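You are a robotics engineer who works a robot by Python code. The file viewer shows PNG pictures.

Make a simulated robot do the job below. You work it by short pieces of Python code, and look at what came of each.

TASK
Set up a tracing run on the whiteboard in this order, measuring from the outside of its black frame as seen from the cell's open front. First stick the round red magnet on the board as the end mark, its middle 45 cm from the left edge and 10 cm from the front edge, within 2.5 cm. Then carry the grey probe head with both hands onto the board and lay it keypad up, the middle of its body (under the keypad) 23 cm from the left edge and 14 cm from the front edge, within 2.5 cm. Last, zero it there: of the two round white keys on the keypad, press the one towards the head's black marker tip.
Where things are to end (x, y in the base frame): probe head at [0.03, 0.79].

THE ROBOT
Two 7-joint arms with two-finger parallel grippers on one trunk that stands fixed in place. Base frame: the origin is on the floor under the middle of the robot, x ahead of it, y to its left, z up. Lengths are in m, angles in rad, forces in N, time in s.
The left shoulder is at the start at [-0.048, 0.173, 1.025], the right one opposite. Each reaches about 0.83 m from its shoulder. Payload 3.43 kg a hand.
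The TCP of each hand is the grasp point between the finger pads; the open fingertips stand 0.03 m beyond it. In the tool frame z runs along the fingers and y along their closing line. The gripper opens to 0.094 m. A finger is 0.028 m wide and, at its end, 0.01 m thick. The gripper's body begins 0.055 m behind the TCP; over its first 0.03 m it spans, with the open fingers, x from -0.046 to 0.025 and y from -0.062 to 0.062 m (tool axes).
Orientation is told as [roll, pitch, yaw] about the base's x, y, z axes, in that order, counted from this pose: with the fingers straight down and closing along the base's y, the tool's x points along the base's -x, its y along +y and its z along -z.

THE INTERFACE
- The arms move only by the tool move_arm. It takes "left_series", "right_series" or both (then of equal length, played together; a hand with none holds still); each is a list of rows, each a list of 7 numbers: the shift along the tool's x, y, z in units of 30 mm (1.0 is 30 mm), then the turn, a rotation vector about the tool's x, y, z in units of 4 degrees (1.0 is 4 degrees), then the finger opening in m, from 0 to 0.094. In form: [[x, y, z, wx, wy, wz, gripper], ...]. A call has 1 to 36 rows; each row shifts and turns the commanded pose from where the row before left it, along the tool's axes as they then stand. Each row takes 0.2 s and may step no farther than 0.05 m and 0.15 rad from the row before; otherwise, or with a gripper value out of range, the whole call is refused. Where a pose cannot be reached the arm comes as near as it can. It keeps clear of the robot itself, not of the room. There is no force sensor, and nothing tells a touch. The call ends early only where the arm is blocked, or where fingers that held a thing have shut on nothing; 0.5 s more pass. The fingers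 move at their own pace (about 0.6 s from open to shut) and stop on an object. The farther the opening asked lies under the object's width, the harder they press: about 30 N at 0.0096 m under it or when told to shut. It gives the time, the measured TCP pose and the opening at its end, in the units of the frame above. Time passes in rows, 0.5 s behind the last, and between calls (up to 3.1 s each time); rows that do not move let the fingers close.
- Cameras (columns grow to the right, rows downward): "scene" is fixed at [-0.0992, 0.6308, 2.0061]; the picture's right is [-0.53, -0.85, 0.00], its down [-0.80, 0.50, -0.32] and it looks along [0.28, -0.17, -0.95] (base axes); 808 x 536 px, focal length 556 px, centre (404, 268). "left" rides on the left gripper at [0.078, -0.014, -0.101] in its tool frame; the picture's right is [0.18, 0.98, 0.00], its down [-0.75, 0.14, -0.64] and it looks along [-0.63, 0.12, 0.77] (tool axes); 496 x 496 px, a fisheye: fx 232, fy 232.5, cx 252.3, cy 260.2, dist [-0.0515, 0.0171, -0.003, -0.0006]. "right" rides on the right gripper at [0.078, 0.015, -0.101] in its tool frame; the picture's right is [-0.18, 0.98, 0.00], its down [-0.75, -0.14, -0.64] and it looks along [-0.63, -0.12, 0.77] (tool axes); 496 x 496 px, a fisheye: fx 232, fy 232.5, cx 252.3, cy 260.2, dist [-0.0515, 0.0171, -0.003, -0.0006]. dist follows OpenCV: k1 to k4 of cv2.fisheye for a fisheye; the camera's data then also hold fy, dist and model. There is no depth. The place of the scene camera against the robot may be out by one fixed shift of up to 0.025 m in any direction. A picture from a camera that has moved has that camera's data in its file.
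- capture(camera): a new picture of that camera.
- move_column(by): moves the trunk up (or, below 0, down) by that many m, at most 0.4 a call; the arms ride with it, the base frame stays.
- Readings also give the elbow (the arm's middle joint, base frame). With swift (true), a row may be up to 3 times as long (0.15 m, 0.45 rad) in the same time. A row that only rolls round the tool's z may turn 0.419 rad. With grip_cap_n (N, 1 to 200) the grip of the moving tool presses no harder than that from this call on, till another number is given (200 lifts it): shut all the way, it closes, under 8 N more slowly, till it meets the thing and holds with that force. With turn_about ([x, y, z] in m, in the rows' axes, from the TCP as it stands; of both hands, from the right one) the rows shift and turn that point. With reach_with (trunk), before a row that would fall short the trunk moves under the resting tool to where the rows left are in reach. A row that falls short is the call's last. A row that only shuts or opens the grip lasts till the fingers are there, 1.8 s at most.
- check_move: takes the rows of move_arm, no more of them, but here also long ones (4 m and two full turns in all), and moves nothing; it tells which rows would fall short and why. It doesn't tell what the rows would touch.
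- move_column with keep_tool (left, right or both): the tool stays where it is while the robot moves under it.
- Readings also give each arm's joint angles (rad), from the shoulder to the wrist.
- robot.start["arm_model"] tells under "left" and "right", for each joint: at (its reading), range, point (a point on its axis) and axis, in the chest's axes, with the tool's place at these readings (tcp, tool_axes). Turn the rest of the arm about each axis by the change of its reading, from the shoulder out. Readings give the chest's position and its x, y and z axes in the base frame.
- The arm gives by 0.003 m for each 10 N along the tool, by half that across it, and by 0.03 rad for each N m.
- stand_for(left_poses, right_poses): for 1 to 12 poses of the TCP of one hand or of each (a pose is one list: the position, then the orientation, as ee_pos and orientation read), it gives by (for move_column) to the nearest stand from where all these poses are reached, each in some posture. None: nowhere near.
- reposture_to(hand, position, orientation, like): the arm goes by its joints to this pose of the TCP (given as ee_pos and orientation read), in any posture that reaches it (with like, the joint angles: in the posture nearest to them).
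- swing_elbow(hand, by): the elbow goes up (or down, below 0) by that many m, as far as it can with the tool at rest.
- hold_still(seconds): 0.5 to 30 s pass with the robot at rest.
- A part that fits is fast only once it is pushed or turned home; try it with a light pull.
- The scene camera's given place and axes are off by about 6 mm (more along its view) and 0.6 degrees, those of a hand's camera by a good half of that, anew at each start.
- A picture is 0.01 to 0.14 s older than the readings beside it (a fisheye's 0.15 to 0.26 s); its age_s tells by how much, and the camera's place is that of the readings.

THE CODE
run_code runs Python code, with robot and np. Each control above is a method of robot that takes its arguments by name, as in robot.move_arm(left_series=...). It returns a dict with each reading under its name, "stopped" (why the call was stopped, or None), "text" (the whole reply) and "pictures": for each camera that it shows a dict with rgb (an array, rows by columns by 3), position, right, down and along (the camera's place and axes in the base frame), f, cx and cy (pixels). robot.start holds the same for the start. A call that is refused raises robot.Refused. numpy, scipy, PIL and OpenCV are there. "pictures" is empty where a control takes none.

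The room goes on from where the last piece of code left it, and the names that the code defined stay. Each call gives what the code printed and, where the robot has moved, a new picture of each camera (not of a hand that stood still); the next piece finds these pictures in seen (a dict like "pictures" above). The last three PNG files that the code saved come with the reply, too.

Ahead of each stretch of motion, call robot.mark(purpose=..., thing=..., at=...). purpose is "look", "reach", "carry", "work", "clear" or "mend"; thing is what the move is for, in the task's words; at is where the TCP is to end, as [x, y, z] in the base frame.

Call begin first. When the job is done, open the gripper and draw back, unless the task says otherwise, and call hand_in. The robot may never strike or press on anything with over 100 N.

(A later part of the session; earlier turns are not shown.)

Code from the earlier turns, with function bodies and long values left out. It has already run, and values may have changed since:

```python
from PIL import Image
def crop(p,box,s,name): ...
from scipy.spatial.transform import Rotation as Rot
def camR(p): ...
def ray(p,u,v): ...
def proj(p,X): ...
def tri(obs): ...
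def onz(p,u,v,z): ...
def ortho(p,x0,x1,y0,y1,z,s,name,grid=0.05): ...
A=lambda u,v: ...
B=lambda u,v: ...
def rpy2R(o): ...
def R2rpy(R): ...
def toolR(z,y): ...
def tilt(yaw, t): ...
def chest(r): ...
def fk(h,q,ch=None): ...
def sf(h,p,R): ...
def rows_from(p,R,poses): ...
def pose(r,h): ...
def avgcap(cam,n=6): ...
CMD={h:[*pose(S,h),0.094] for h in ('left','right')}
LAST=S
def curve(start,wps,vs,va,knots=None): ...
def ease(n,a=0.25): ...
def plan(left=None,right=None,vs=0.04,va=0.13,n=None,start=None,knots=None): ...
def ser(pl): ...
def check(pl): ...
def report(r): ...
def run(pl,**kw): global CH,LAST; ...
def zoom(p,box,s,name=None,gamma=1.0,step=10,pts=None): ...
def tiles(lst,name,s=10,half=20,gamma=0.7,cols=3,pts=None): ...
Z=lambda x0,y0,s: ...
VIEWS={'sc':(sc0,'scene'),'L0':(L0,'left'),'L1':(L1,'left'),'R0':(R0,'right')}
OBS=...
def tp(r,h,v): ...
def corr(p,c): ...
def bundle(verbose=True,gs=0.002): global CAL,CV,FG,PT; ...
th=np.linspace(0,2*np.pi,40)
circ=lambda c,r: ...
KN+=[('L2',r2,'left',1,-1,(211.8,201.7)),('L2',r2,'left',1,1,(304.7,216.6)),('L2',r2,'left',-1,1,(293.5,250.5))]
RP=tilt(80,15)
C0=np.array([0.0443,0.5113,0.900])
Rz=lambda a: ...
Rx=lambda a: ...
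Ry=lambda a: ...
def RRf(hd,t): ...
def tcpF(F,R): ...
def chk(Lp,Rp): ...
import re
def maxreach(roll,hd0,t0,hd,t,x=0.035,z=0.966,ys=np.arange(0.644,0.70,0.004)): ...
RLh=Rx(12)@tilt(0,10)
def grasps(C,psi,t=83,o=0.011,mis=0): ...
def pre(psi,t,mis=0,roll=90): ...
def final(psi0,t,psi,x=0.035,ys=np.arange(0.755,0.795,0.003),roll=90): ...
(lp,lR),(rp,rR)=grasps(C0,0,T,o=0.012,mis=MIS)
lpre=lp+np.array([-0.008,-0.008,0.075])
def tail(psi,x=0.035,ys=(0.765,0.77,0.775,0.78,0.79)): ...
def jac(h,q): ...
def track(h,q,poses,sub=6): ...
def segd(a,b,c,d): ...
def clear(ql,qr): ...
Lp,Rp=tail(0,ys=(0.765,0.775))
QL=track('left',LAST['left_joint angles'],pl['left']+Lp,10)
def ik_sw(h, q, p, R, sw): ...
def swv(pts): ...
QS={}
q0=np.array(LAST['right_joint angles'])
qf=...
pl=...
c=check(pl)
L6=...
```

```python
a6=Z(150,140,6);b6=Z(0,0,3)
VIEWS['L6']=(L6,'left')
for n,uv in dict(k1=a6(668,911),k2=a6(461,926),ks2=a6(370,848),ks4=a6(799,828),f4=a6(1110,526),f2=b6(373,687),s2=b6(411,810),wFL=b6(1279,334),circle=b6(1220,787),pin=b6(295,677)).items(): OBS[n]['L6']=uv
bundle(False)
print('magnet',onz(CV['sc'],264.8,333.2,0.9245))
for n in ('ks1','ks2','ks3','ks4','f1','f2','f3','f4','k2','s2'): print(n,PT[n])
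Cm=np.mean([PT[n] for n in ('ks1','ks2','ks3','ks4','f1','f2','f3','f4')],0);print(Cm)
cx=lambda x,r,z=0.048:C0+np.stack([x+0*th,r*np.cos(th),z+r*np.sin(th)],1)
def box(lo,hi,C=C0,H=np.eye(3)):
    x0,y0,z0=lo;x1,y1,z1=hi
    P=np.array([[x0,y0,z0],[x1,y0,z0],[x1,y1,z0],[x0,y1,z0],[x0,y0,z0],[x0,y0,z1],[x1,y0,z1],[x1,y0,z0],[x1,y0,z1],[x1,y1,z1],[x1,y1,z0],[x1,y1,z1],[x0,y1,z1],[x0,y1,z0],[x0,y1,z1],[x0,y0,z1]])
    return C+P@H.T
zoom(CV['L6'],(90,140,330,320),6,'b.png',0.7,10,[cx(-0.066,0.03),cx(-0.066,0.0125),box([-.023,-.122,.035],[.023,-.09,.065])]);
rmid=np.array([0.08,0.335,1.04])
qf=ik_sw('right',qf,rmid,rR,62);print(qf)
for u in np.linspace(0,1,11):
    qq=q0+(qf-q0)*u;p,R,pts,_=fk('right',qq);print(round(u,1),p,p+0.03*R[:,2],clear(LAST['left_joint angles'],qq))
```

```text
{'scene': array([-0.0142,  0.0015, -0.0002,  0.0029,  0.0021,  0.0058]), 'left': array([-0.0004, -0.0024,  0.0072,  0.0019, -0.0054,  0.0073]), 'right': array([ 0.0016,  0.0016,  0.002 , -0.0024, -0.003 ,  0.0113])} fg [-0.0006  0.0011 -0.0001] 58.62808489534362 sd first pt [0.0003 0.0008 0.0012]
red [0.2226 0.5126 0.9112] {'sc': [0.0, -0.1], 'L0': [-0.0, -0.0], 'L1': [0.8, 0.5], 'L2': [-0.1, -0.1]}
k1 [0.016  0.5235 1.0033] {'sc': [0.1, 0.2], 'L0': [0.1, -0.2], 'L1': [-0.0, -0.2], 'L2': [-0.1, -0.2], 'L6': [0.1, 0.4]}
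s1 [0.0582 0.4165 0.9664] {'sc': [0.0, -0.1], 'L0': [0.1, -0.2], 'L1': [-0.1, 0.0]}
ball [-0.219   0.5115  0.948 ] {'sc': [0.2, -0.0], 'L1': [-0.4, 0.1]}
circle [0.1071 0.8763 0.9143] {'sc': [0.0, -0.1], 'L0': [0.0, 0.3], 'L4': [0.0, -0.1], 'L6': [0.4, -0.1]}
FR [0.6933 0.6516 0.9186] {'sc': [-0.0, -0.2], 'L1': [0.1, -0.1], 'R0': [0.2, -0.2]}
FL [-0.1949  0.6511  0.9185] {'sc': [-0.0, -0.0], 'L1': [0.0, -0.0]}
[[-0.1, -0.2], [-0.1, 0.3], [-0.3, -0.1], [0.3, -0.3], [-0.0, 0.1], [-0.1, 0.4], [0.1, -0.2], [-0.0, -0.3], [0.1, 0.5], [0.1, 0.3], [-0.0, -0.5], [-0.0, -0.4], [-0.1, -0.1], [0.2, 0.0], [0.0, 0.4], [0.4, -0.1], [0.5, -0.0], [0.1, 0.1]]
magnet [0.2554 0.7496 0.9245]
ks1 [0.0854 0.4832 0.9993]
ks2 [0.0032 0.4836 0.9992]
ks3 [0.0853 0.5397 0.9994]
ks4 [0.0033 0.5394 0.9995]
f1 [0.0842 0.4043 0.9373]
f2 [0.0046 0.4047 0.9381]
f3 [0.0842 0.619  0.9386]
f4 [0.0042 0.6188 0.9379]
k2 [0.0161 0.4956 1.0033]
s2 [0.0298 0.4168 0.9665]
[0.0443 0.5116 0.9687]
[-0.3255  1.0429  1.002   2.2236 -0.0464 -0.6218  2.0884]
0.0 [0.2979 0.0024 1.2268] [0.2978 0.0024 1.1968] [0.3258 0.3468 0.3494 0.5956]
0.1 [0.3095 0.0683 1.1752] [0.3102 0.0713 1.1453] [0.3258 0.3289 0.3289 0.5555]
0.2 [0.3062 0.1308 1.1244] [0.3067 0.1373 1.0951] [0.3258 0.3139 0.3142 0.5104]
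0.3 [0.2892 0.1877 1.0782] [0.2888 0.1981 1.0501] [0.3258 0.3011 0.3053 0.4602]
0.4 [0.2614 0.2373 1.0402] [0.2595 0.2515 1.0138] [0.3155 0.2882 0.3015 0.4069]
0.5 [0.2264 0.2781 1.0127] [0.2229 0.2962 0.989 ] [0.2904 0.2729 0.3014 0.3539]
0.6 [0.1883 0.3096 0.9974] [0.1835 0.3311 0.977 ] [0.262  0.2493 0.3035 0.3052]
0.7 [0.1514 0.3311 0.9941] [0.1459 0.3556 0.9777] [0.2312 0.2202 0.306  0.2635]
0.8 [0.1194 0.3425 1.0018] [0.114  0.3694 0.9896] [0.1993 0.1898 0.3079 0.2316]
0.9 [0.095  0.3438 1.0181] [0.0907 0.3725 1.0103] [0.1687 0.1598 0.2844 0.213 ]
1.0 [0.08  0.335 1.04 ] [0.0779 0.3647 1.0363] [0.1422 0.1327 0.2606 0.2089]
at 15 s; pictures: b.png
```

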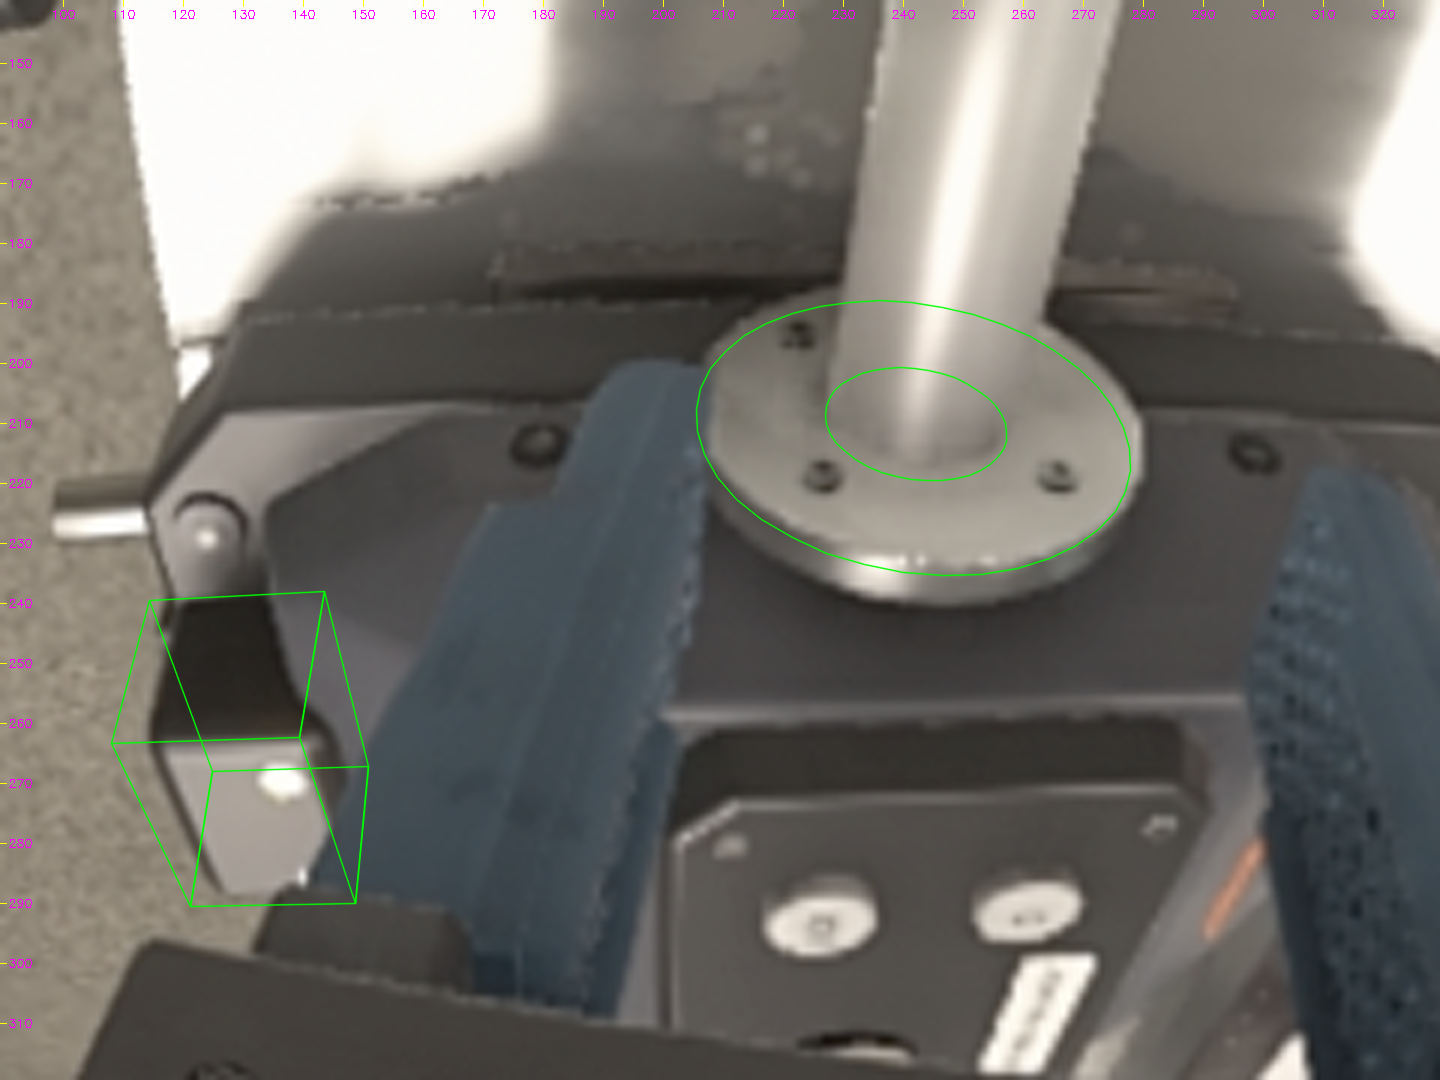

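```python
robot.mark(purpose='reach',thing='grey probe head',at=rp.tolist())
r7=robot.reposture_to(hand='right',position=rmid.tolist(),orientation=R2rpy(rR).tolist(),like=qf.tolist())
LAST=r7;CH=chest(r7);CMD['right']=[rmid.copy(),rR,0.094];report(r7)
R7=avgcap('right');sc7=avgcap('scene');L7=avgcap('left')
c7=corr(R7,CAL['right'])
zoom(c7,(0,0,496,400),3,'a.png',0.7,20,[PT[n] for n in PT]);
```

```text
left pos [-0.0487  0.5031  1.0194] err mm [-0.0209 -0.8143 -0.7101] rot err deg [ 0.0841  0.0932 -0.1212] grip 0.0595 
   q [1.635, -0.372, -0.155, 2.194, 0.464, 0.878, -2.073] elbow [-0.0092, 0.2008, 1.3467]
right pos [0.0796 0.3352 1.0408] err mm [-0.4  0.2  0.8] rot err deg [ 0.0756  0.0536 -0.2331] grip 0.0941 
   q [-0.319, 1.052, 1.009, 2.227, -0.04, -0.628, 2.073] elbow [0.2357, -0.1089, 1.1672]
t 18.9 stopped None chest [-0.077, -0.0001, 1.0298] [[0.9925, 0.0, -0.1224], [0.0, 1.0, 0.0], [0.1224, 0.0, 0.9925]] [-0.3, 0.036]
at 19 s; pictures: scene, right, a.png
```

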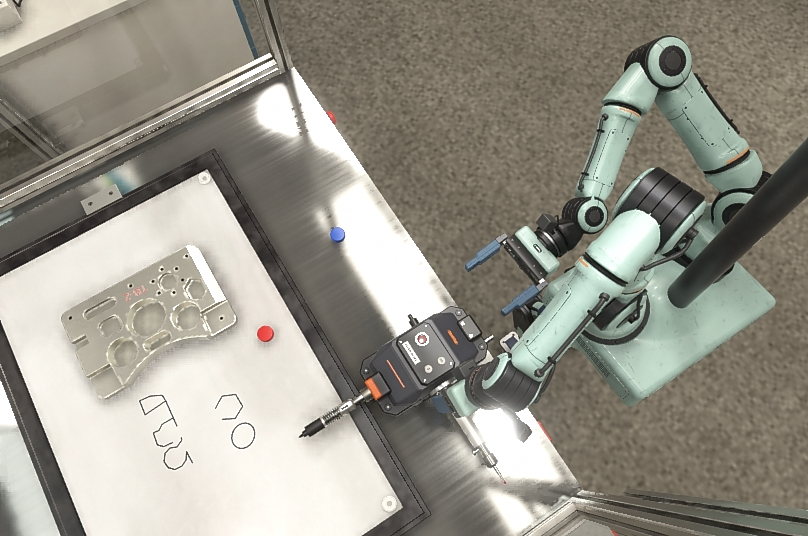

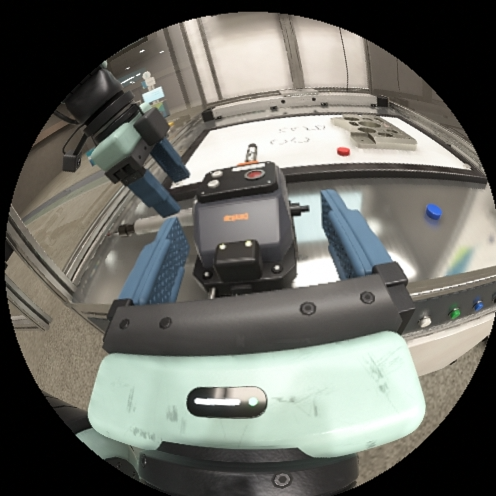

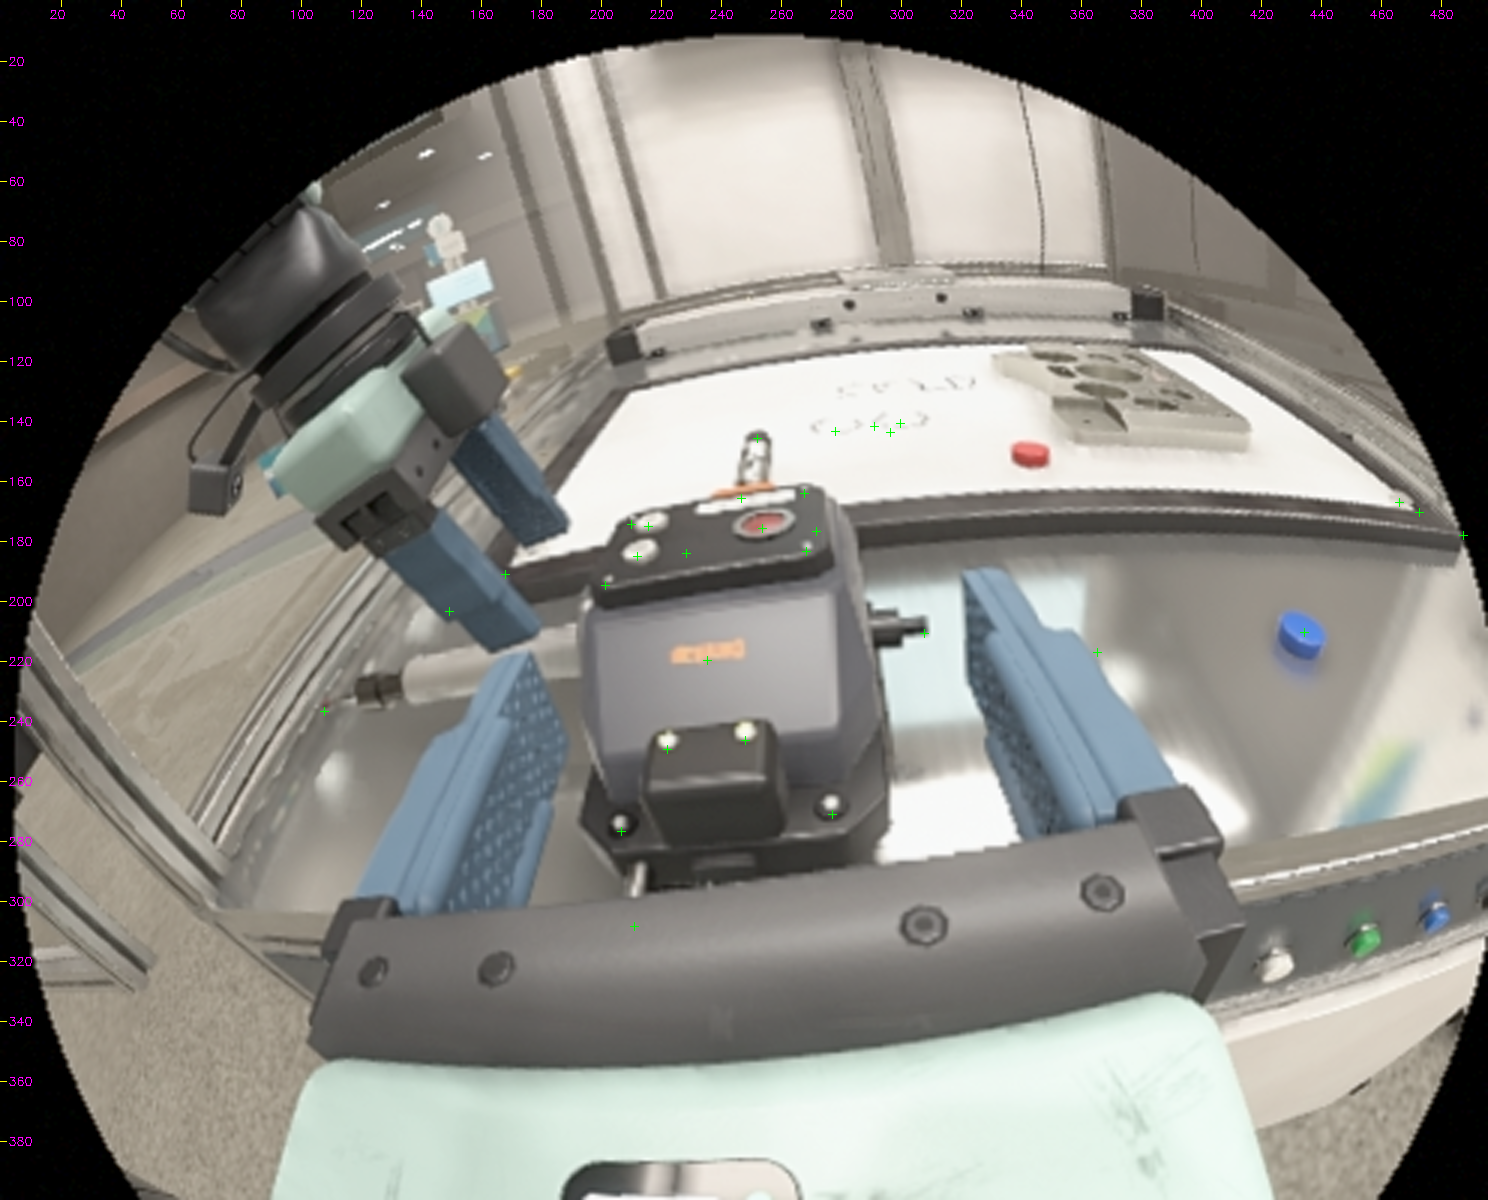

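```python
VIEWS['R7']=(R7,'right')
for n,uv in dict(k1=(652,521),k2=(640,550),ks2=(608,580),ks1=(808,546),s2=(667,740),s1=(745,732),f2=(620,825),f1=(831,805),logo=(708,652),redbtn=(765,523),blue=(1302,629),gland=(927,625),circle=(837,426),FR=(1461,534)).items(): OBS[n]['R7']=b6(*uv)
KN+=[('R7',r7,'left',-1,-1,b6(541,632)),('R7',r7,'left',1,1,b6(531,546))]
bundle(False)
for n in ('ks1','ks2','ks3','ks4','f1','f2','f3','f4','k2','s2'): print(n,PT[n])
Cm=np.mean([PT[n] for n in ('ks1','ks2','ks3','ks4','f1','f2','f3','f4')],0);print(Cm)
bx=[box([-.0225,-.118,.036],[.0225,-.088,.066])]
im=[zoom(CV['R7'],(195,225,295,305),7,None,0.5,10,bx),zoom(CV['R7'],(195,225,295,305),7,None,0.5,10)]
im2=[zoom(CV['sc'],(445,305,495,345),14,None,0.5,10,bx),zoom(CV['L1'],(380,120,430,160),14,None,0.5,10,bx)]
Image.fromarray(np.vstack([np.hstack(im),np.hstack(im2)])).save('a.png')
zoom(CV['L6'],(90,180,300,310),7,'b.png',0.6,10,[cx(-0.068,0.03),cx(-0.068,0.0125)]+bx);
```

```text
{'scene': array([-0.0153, -0.0006, -0.0004,  0.0013,  0.0032,  0.0063]), 'left': array([-0.0003, -0.0018,  0.0068,  0.0019, -0.0059,  0.0074]), 'right': array([ 0.0016,  0.0021, -0.0001, -0.0075, -0.0028,  0.0082])} fg [-0.0007  0.0012 -0.0009] 78.82999691852537 sd first pt [0.0003 0.0008 0.0012]
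red [0.2226 0.5123 0.9122] {'sc': [0.0, -0.2], 'L0': [0.0, -0.1], 'L1': [0.8, 0.5], 'L2': [-0.2, -0.1]}
k1 [0.0164 0.5234 1.004 ] {'sc': [0.1, 0.1], 'L0': [0.0, -0.1], 'L1': [-0.1, -0.2], 'L2': [-0.1, -0.3], 'L6': [0.1, 0.4], 'R7': [-0.4, -0.1]}
s1 [0.0582 0.4165 0.9672] {'sc': [0.0, -0.0], 'L0': [0.1, -0.3], 'L1': [0.0, 0.0], 'R7': [0.2, 0.1]}
ball [-0.2189  0.5115  0.9485] {'sc': [0.2, -0.0], 'L1': [-0.4, 0.1]}
circle [0.1075 0.876  0.9152] {'sc': [0.0, -0.1], 'L0': [0.1, 0.4], 'L4': [0.0, -0.1], 'L6': [0.4, 0.0], 'R7': [-0.1, 0.3]}
FR [0.6918 0.651  0.9202] {'sc': [-0.0, -0.1], 'L1': [0.2, 0.1], 'R0': [0.1, -0.4], 'R7': [0.6, 0.0]}
FL [-0.1947  0.6512  0.919 ] {'sc': [-0.0, -0.0], 'L1': [0.0, -0.0]}
[[-0.3, -0.1], [0.0, 0.4], [-0.1, -0.2], [0.1, -0.3], [0.2, 0.1], [0.3, 0.1], [-0.2, 0.1], [0.1, -1.2], [0.2, 0.6], [0.2, 0.4], [0.1, -0.6], [0.0, -0.5], [-0.0, 0.1], [0.2, 0.1], [0.0, 0.3], [0.1, -0.2], [0.6, -0.1], [0.3, -0.2], [0.4, -2.4], [-1.8, 1.9]]
ks1 [0.0857 0.4831 1.    ]
ks2 [0.0036 0.4834 0.9997]
ks3 [0.0855 0.5395 1.0001]
ks4 [0.0035 0.5393 1.0002]
f1 [0.0843 0.4044 0.9384]
f2 [0.0044 0.4044 0.9388]
f3 [0.0844 0.6188 0.9393]
f4 [0.0045 0.6187 0.9386]
k2 [0.0164 0.4955 1.004 ]
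s2 [0.0298 0.4167 0.9673]
[0.0445 0.5115 0.9694]
at 19 s; pictures: a.png, b.png
```

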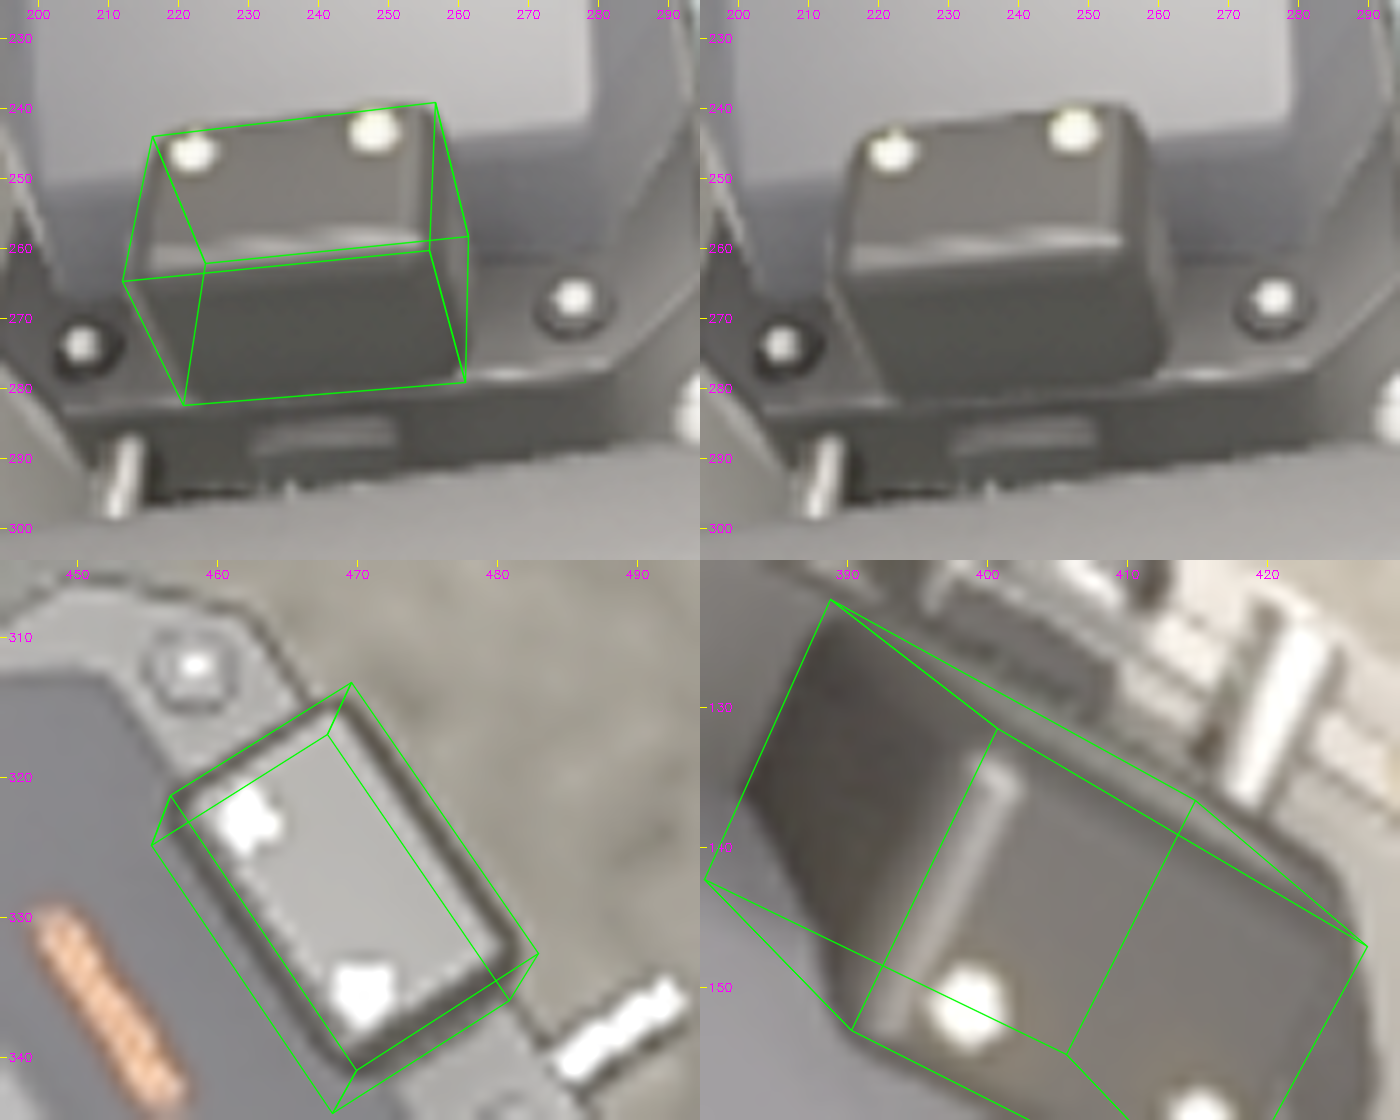

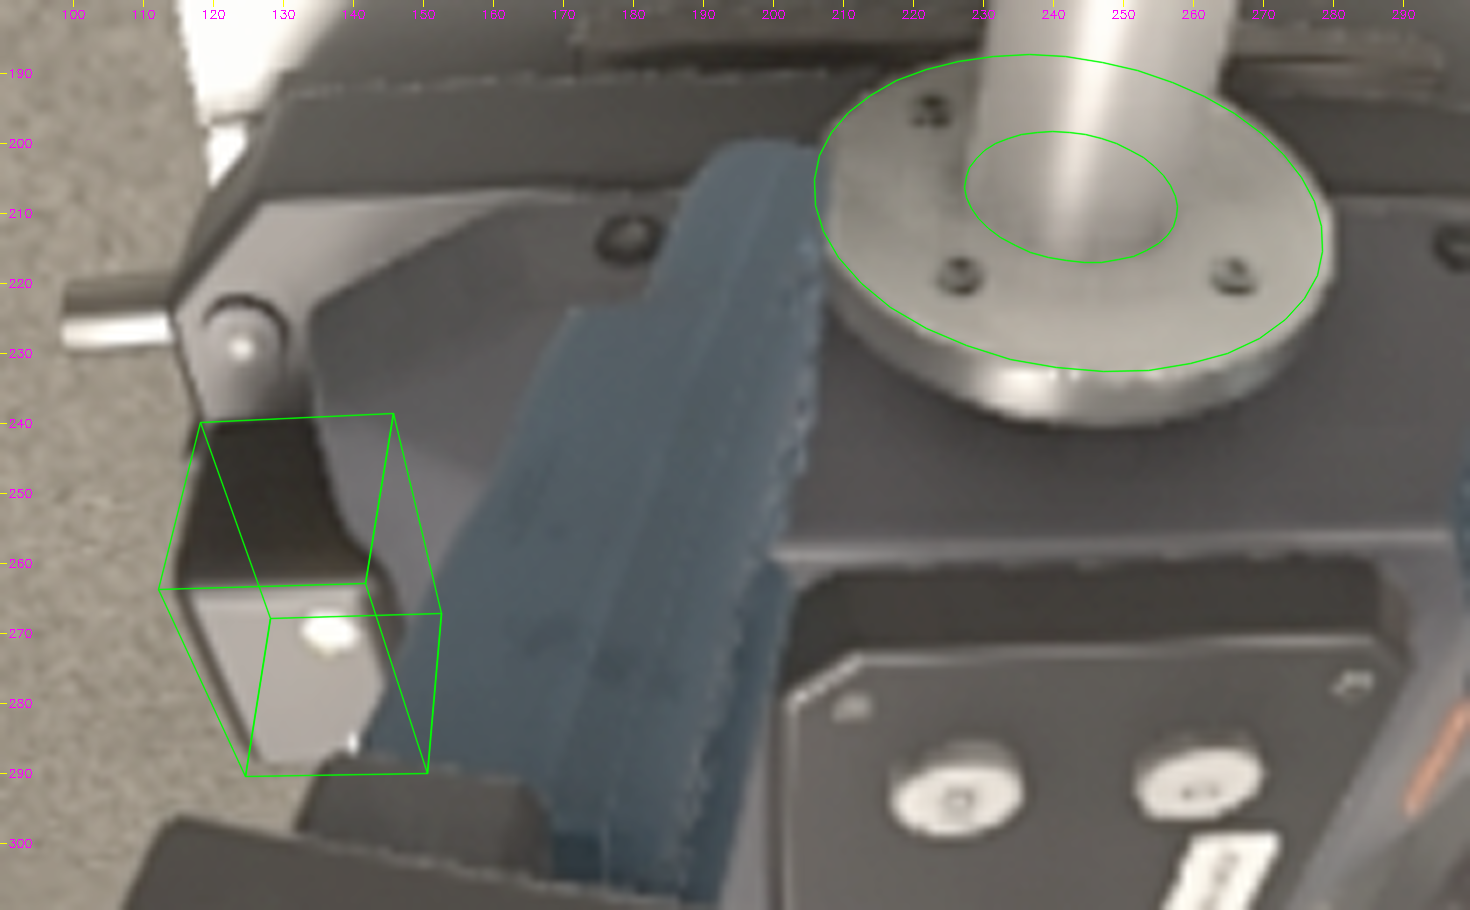

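```python
C0=np.array([0.0444,0.5115,0.900])
def grasps(C,psi,t=83,o=0.011,mis=3):
    H=Rz(psi)
    L=(C+H@(np.array([-0.0875,0.0005,0.048])-0.005*RLh[:,2]),H@RLh)
    RR=H@RRf(90+mis,t);F=C+H@[-0.0004,-0.117+o,0.055]
    return L,(tcpF(F,RR),RR)
def carry_path(Cend,psi,n=16,z=0.94):
    W=[(C0+[0.002,0.003,0.028],Rz(psi*0.1),0),(np.array([C0[0],0.58,z]),Rz(psi*0.4),0),(np.array([Cend[0],Cend[1]-0.03,z-0.005]),Rz(psi),0),(np.array(Cend),Rz(psi),0)]
    c=curve((C0,np.eye(3),0),W,0.04,0.13)
    return [(c(u)[0],np.degrees(Rot.from_matrix(c(u)[1]).as_rotvec()[2])) for u in ease(n)]
def final2(t,mis,psi,x=0.036,ys=np.arange(0.762,0.79,0.002)):
    l,r_=grasps(C0,0,t,mis=mis)
    Lp=[(l[0]+[-0.003,-0.005,0.03],l[1],.05),(*l,.05)];Rp=[(r_[0]+[0.004,-0.008,0.025],r_[1],.07),(*r_,.06)]
    for C,ps in carry_path([x,0.76,0.925],psi)+[(np.array([x,y,0.918]),psi) for y in ys]:
        l,r_=grasps(C,ps,t,mis=mis);Lp.append((*l,.02));Rp.append((*r_,.04))
    s=chk(Lp,Rp)
    m=re.search(r'right hand would fall short: row (\d+)',s)
    return (float(round(ys[int(m.group(1))-19],3)) if m and int(m.group(1))>18 else None),s[:5],s[s.find('('):][:80]
for t in (80,83,86):
    for mis,psi in [(0,0),(2,0),(2,-3),(2,-6),(4,0),(4,-4),(4,-8)]:
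        print(t,mis,psi,final2(t,mis,psi))
```

```text
80 0 0 (None, 'right', '(row 1: the arm would meet the other arm; short by 0.004 m and 0.0 rad; no clear')
80 2 0 (0.77, 'right', '(row 23: the arm would meet the other arm; short by 0.003 m and 0.0 rad; no clea')
80 2 -3 (0.768, 'right', '(row 22: the arm would meet the other arm; short by 0.004 m and 0.0 rad; no clea')
80 2 -6 (None, 'right', '(row 6: the arm would meet the other arm; short by 0.015 m and 0.0 rad; no clear')
80 4 0 (0.77, 'right', '(row 23: the arm would meet the other arm; short by 0.003 m and 0.0 rad; no clea')
80 4 -4 (0.786, 'right', '(row 31: the arm is stretched; short by 0.004 m and 0.0 rad; no clear posture re')
80 4 -8 (None, 'right', '(row 17: the arm would meet the other arm; short by 0.003 m and 0.0 rad; no clea')
83 0 0 (None, 'right', '(row 2: the arm would meet the other arm; short by 0.026 m and 0.0 rad; no clear')
83 2 0 (0.772, 'right', '(row 24: the arm would meet the other arm; short by 0.004 m and 0.0 rad; no clea')
83 2 -3 (0.77, 'right', '(row 23: the arm would meet the other arm; short by 0.003 m and 0.0 rad; no clea')
83 2 -6 (None, 'right', '(row 6: the arm would meet the other arm; short by 0.013 m and 0.0 rad; no clear')
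83 4 0 (0.784, 'right', '(row 30: the arm is stretched; short by 0.003 m and 0.0 rad; no clear posture re')
83 4 -4 (0.772, 'right', '(row 24: the arm would meet the other arm; short by 0.004 m and 0.0 rad; no clea')
83 4 -8 (0.762, 'right', '(row 19: the arm would meet the other arm; short by 0.008 m and 0.0 rad; no clea')
86 0 0 (None, 'right', '(row 4: the arm would meet the other arm; short by 0.014 m and 0.0 rad; no clear')
86 2 0 (0.774, 'right', '(row 25: the arm would meet the other arm; short by 0.005 m and 0.0 rad; no clea')
86 2 -3 (0.772, 'right', '(row 24: the arm would meet the other arm; short by 0.004 m and 0.0 rad; no clea')
86 2 -6 (None, 'right', '(row 6: the arm would meet the other arm; short by 0.005 m and 0.0 rad; no clear')
86 4 0 (0.776, 'right', '(row 26: the arm would meet the other arm; short by 0.005 m and 0.0 rad; no clea')
86 4 -4 (0.772, 'right', '(row 24: the arm would meet the other arm; short by 0.004 m and 0.0 rad; no clea')
86 4 -8 (0.766, 'right', '(row 21: the arm would meet the other arm; short by 0.004 m and 0.0 rad; no clea')
at 19 s; pictures: scene
```

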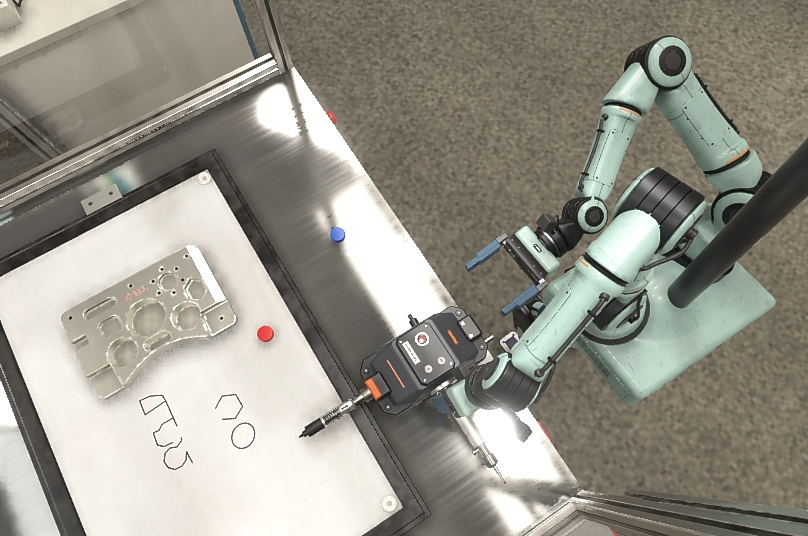

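```python
T=85;MIS=4
(lp,lR),(rp,rR)=grasps(C0,0,T,mis=MIS)
pl=plan(left=[(lp+[-0.0045,-0.003,0.018],lR,0.052),(lp,lR,0.045)],right=[(rp+[0.005,-0.009,0.022],rR,0.074),(rp,rR,0.064)],n=7,knots=[0,0.75,1])
c=check(pl);print(c,lp,rp)
if 'every row' in c:
    robot.mark(purpose='reach',thing='grey probe head',at=lp.tolist())
    r8=run(pl)
    L8=avgcap('left');R8=avgcap('right');sc8=avgcap('scene')
    zoom(corr(L8,CAL['left']),(60,100,460,400),3.5,'a.png',0.7,20,[PT[n] for n in PT]+[cx(-0.068,0.03)]);
    zoom(corr(R8,CAL['right']),(150,100,350,290),6,'b.png',0.6,10,[PT[n] for n in PT]+[box([-.022,-.117,.036],[.022,-.088,.066],C0)]);
    zoom(sc8,(400,200,660,440),5,'c.png',0.8,20);
```

```text
every row is in reach [-0.044   0.511   0.9528] [0.0461 0.3757 0.9576]
left pos [-0.0441  0.5109  0.9531] err mm [-0.1318 -0.0762  0.2836] rot err deg [ 0.0841  0.0932 -0.1212] grip 0.0466 
   q [1.564, -0.236, -0.171, 2.288, 0.579, 0.658, -2.189] elbow [-0.0134, 0.2461, 1.3378]
right pos [0.0449 0.3772 0.9574] err mm [-1.1847  1.513  -0.2147] rot err deg [ 0.2621 -0.0675 -0.1691] grip 0.064 
   q [-0.44, 1.361, 0.867, 2.117, -0.239, -0.803, 2.039] elbow [0.2382, -0.0378, 1.089]
t 20.8 stopped None chest [-0.0772, -0.0002, 1.0293] [[0.9924, 0.0, -0.123], [0.0, 1.0, 0.0001], [0.123, -0.0001, 0.9924]] [-0.3, 0.036]
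{"left joints allow a turn about the tool's z of": [0.873, -5.411], "right joints allow a turn about the tool's z of": [2.094, -3.316]}
at 21 s; pictures: scene, right, left, a.png, b.png, c.png
```

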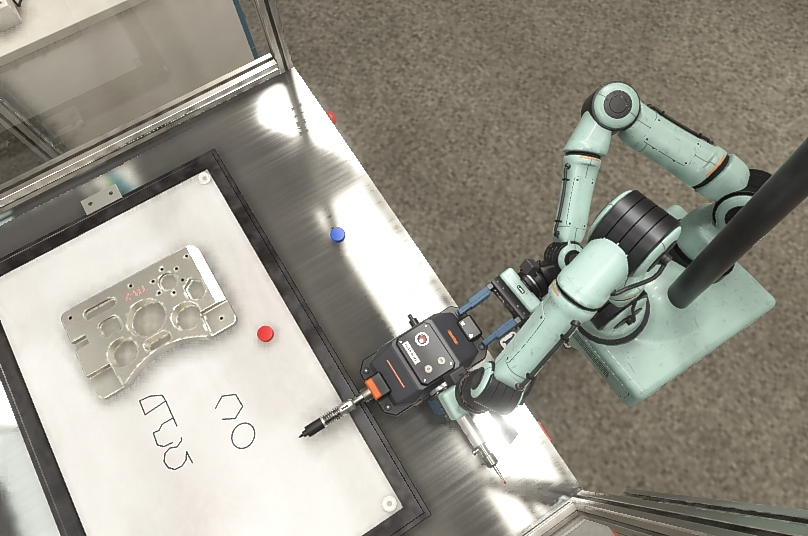

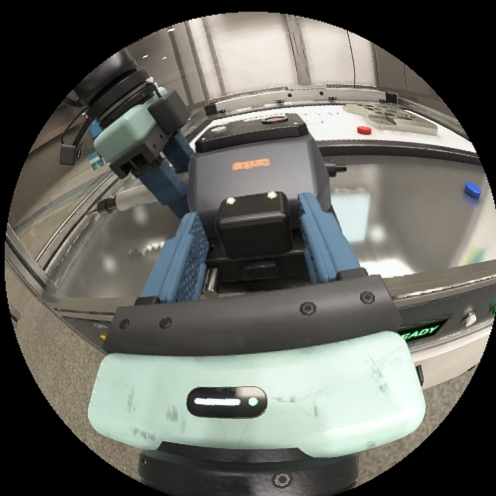

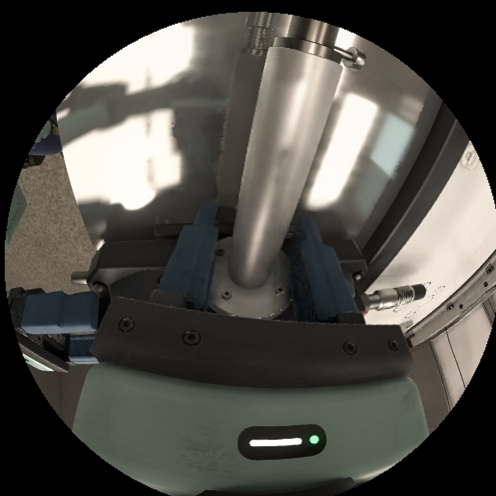

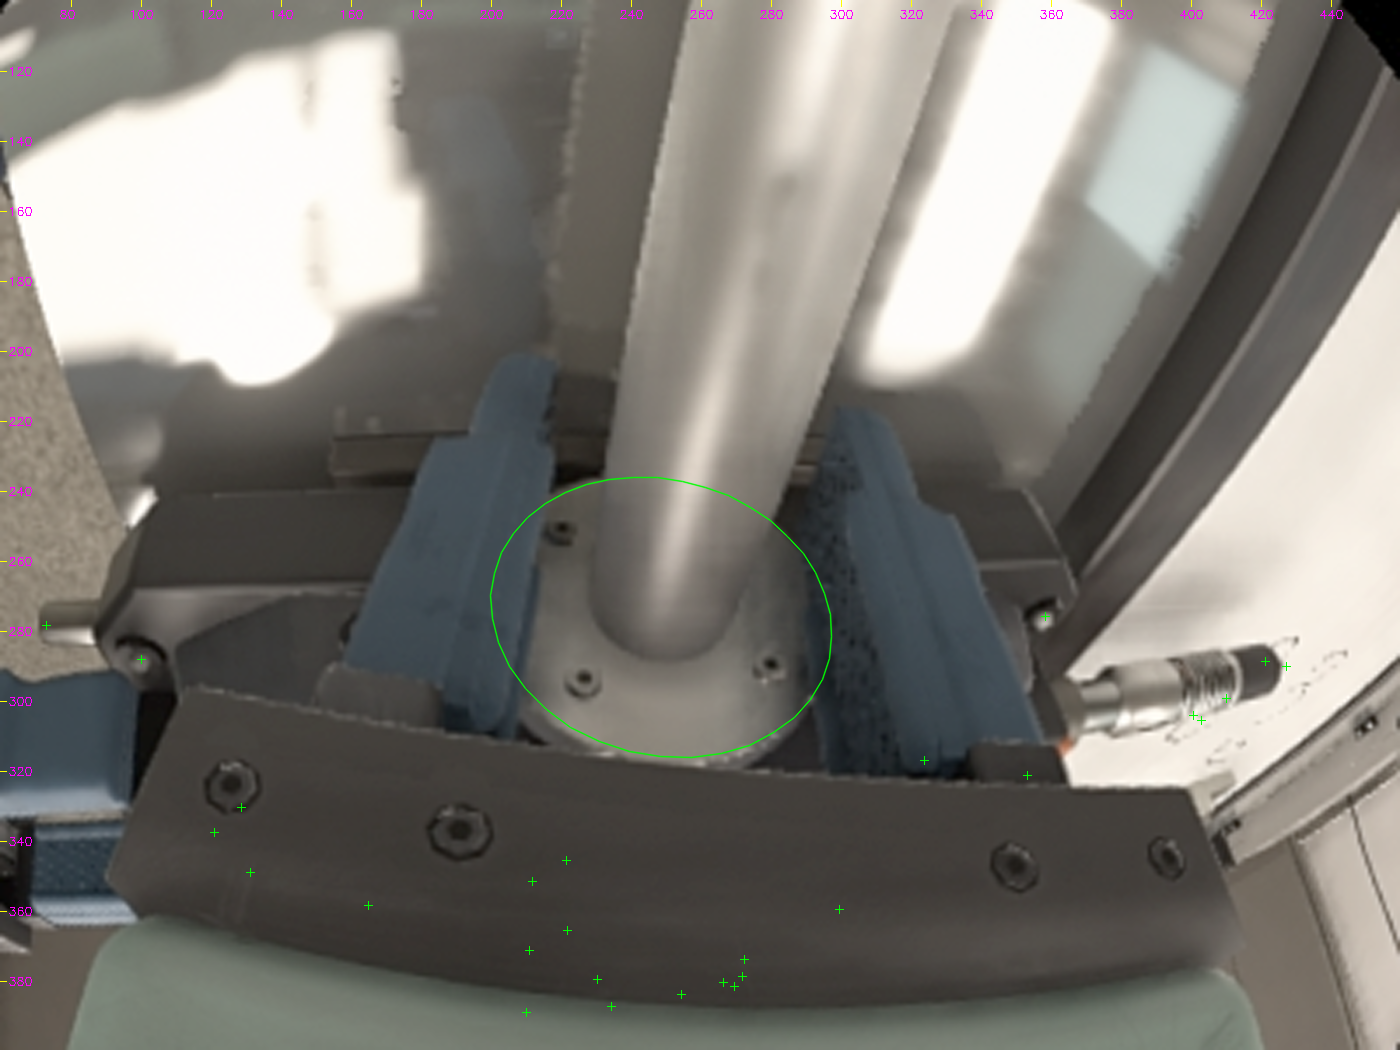

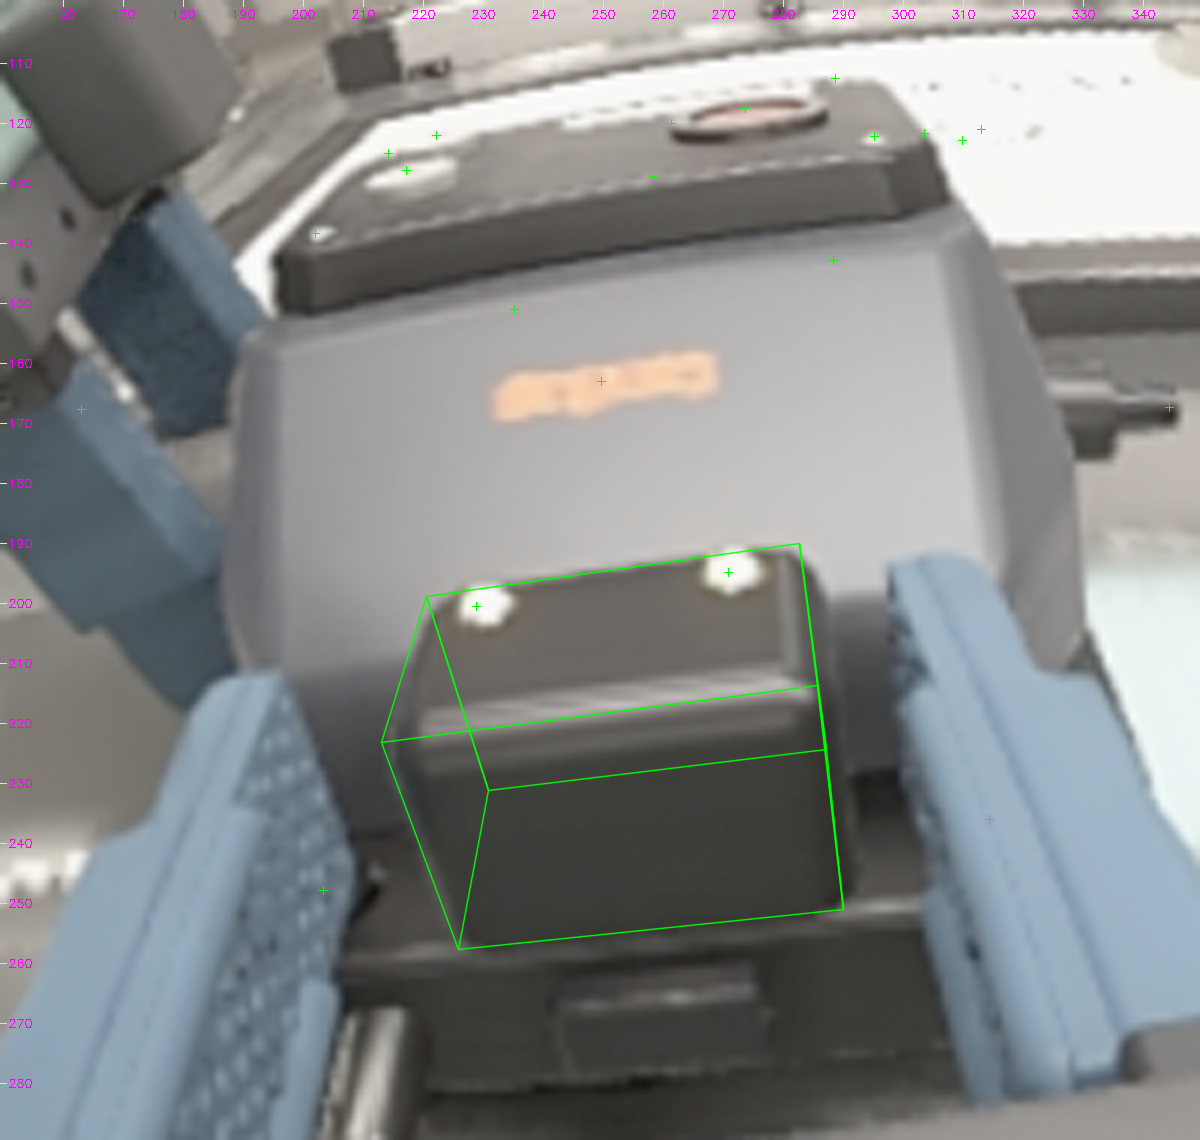

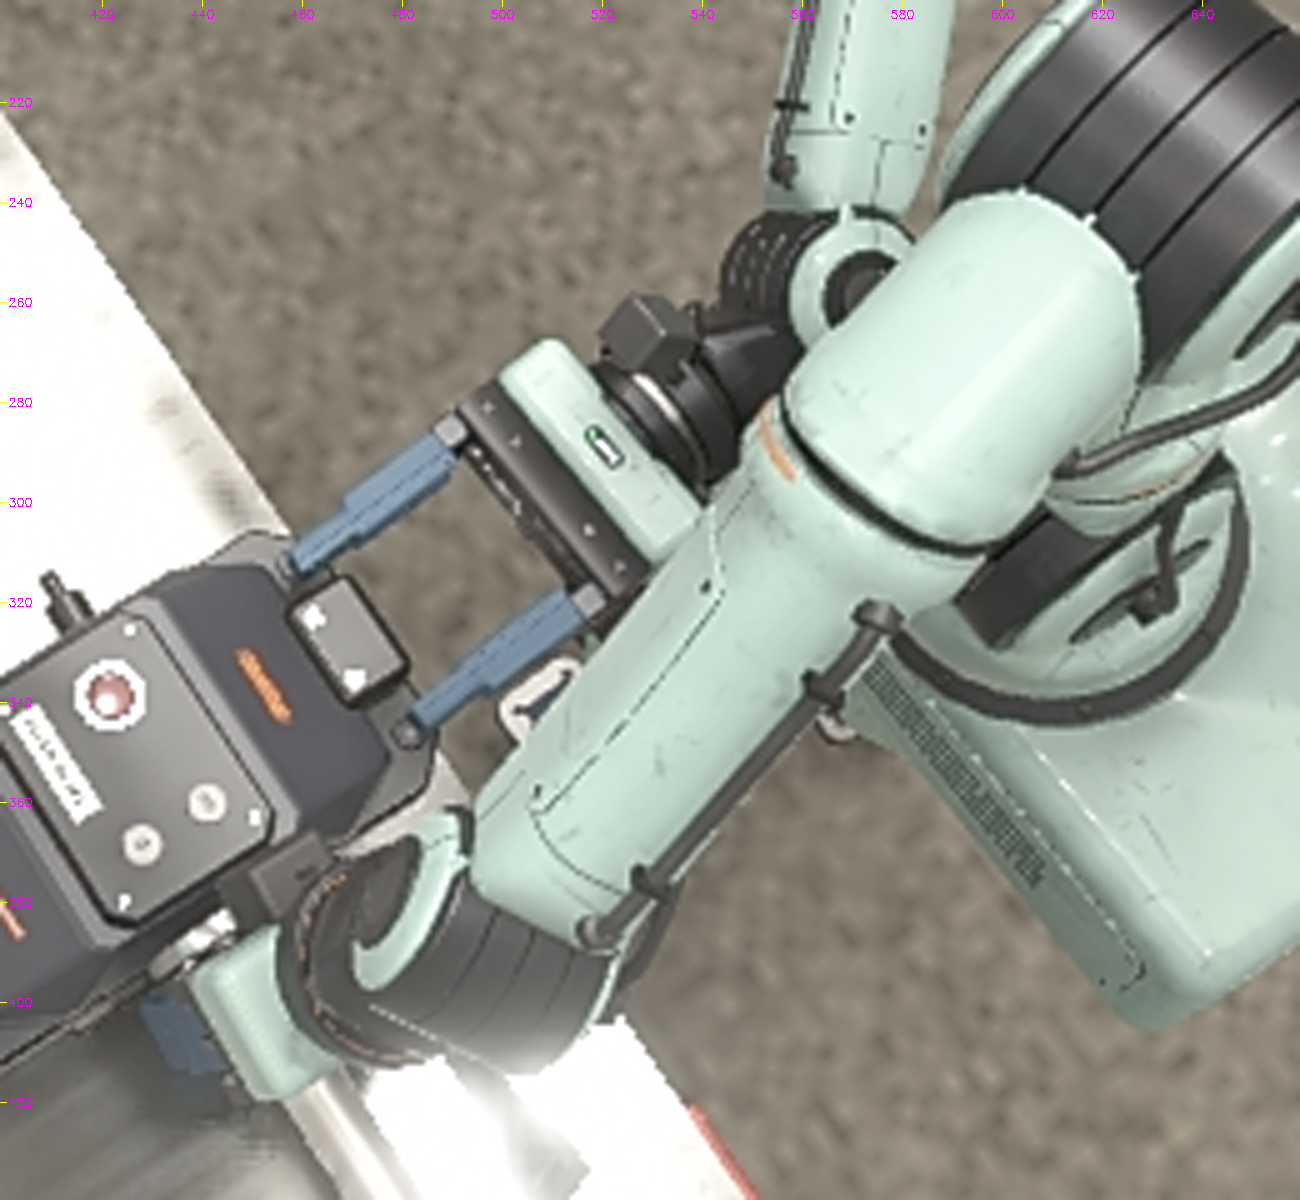

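```python
GL,GR=0.0,0.0
robot.mark(purpose='reach',thing='grey probe head',at=lp.tolist())
r9=run({'left':[(lp,lR,GL)],'right':[(rp,rR,GR)]})
L9=avgcap('left');R9=avgcap('right');sc9=avgcap('scene')
zoom(corr(R9,CAL['right']),(150,100,350,290),6,'b.png',0.6,10,[PT[n] for n in PT]);
zoom(sc9,(400,260,540,400),8,'c.png',0.8,20);
```

```text
left pos [-0.0436  0.5102  0.9522] err mm [ 0.3682 -0.7762 -0.6164] rot err deg [-0.031   0.0402 -0.026 ] grip 0.0292 
   q [1.564, -0.236, -0.171, 2.288, 0.579, 0.66, -2.189] elbow [-0.0134, 0.2461, 1.3378]
right pos [0.0454 0.377  0.9571] err mm [-0.6847  1.313  -0.5147] rot err deg [ 0.1371  0.0863 -0.9211] grip 0.0487 
   q [-0.445, 1.363, 0.867, 2.121, -0.229, -0.824, 2.035] elbow [0.2411, -0.0346, 1.0863]
t 21.8 stopped None chest [-0.0771, -0.0003, 1.0293] [[0.9924, 0.0, -0.1231], [0.0, 1.0, 0.0002], [0.1231, -0.0002, 0.9924]] [-0.3, 0.036]
{"left joints allow a turn about the tool's z of": [0.873, -5.411], "right joints allow a turn about the tool's z of": [2.094, -3.316]}
at 22 s; pictures: scene, right, left, b.png, c.png
```

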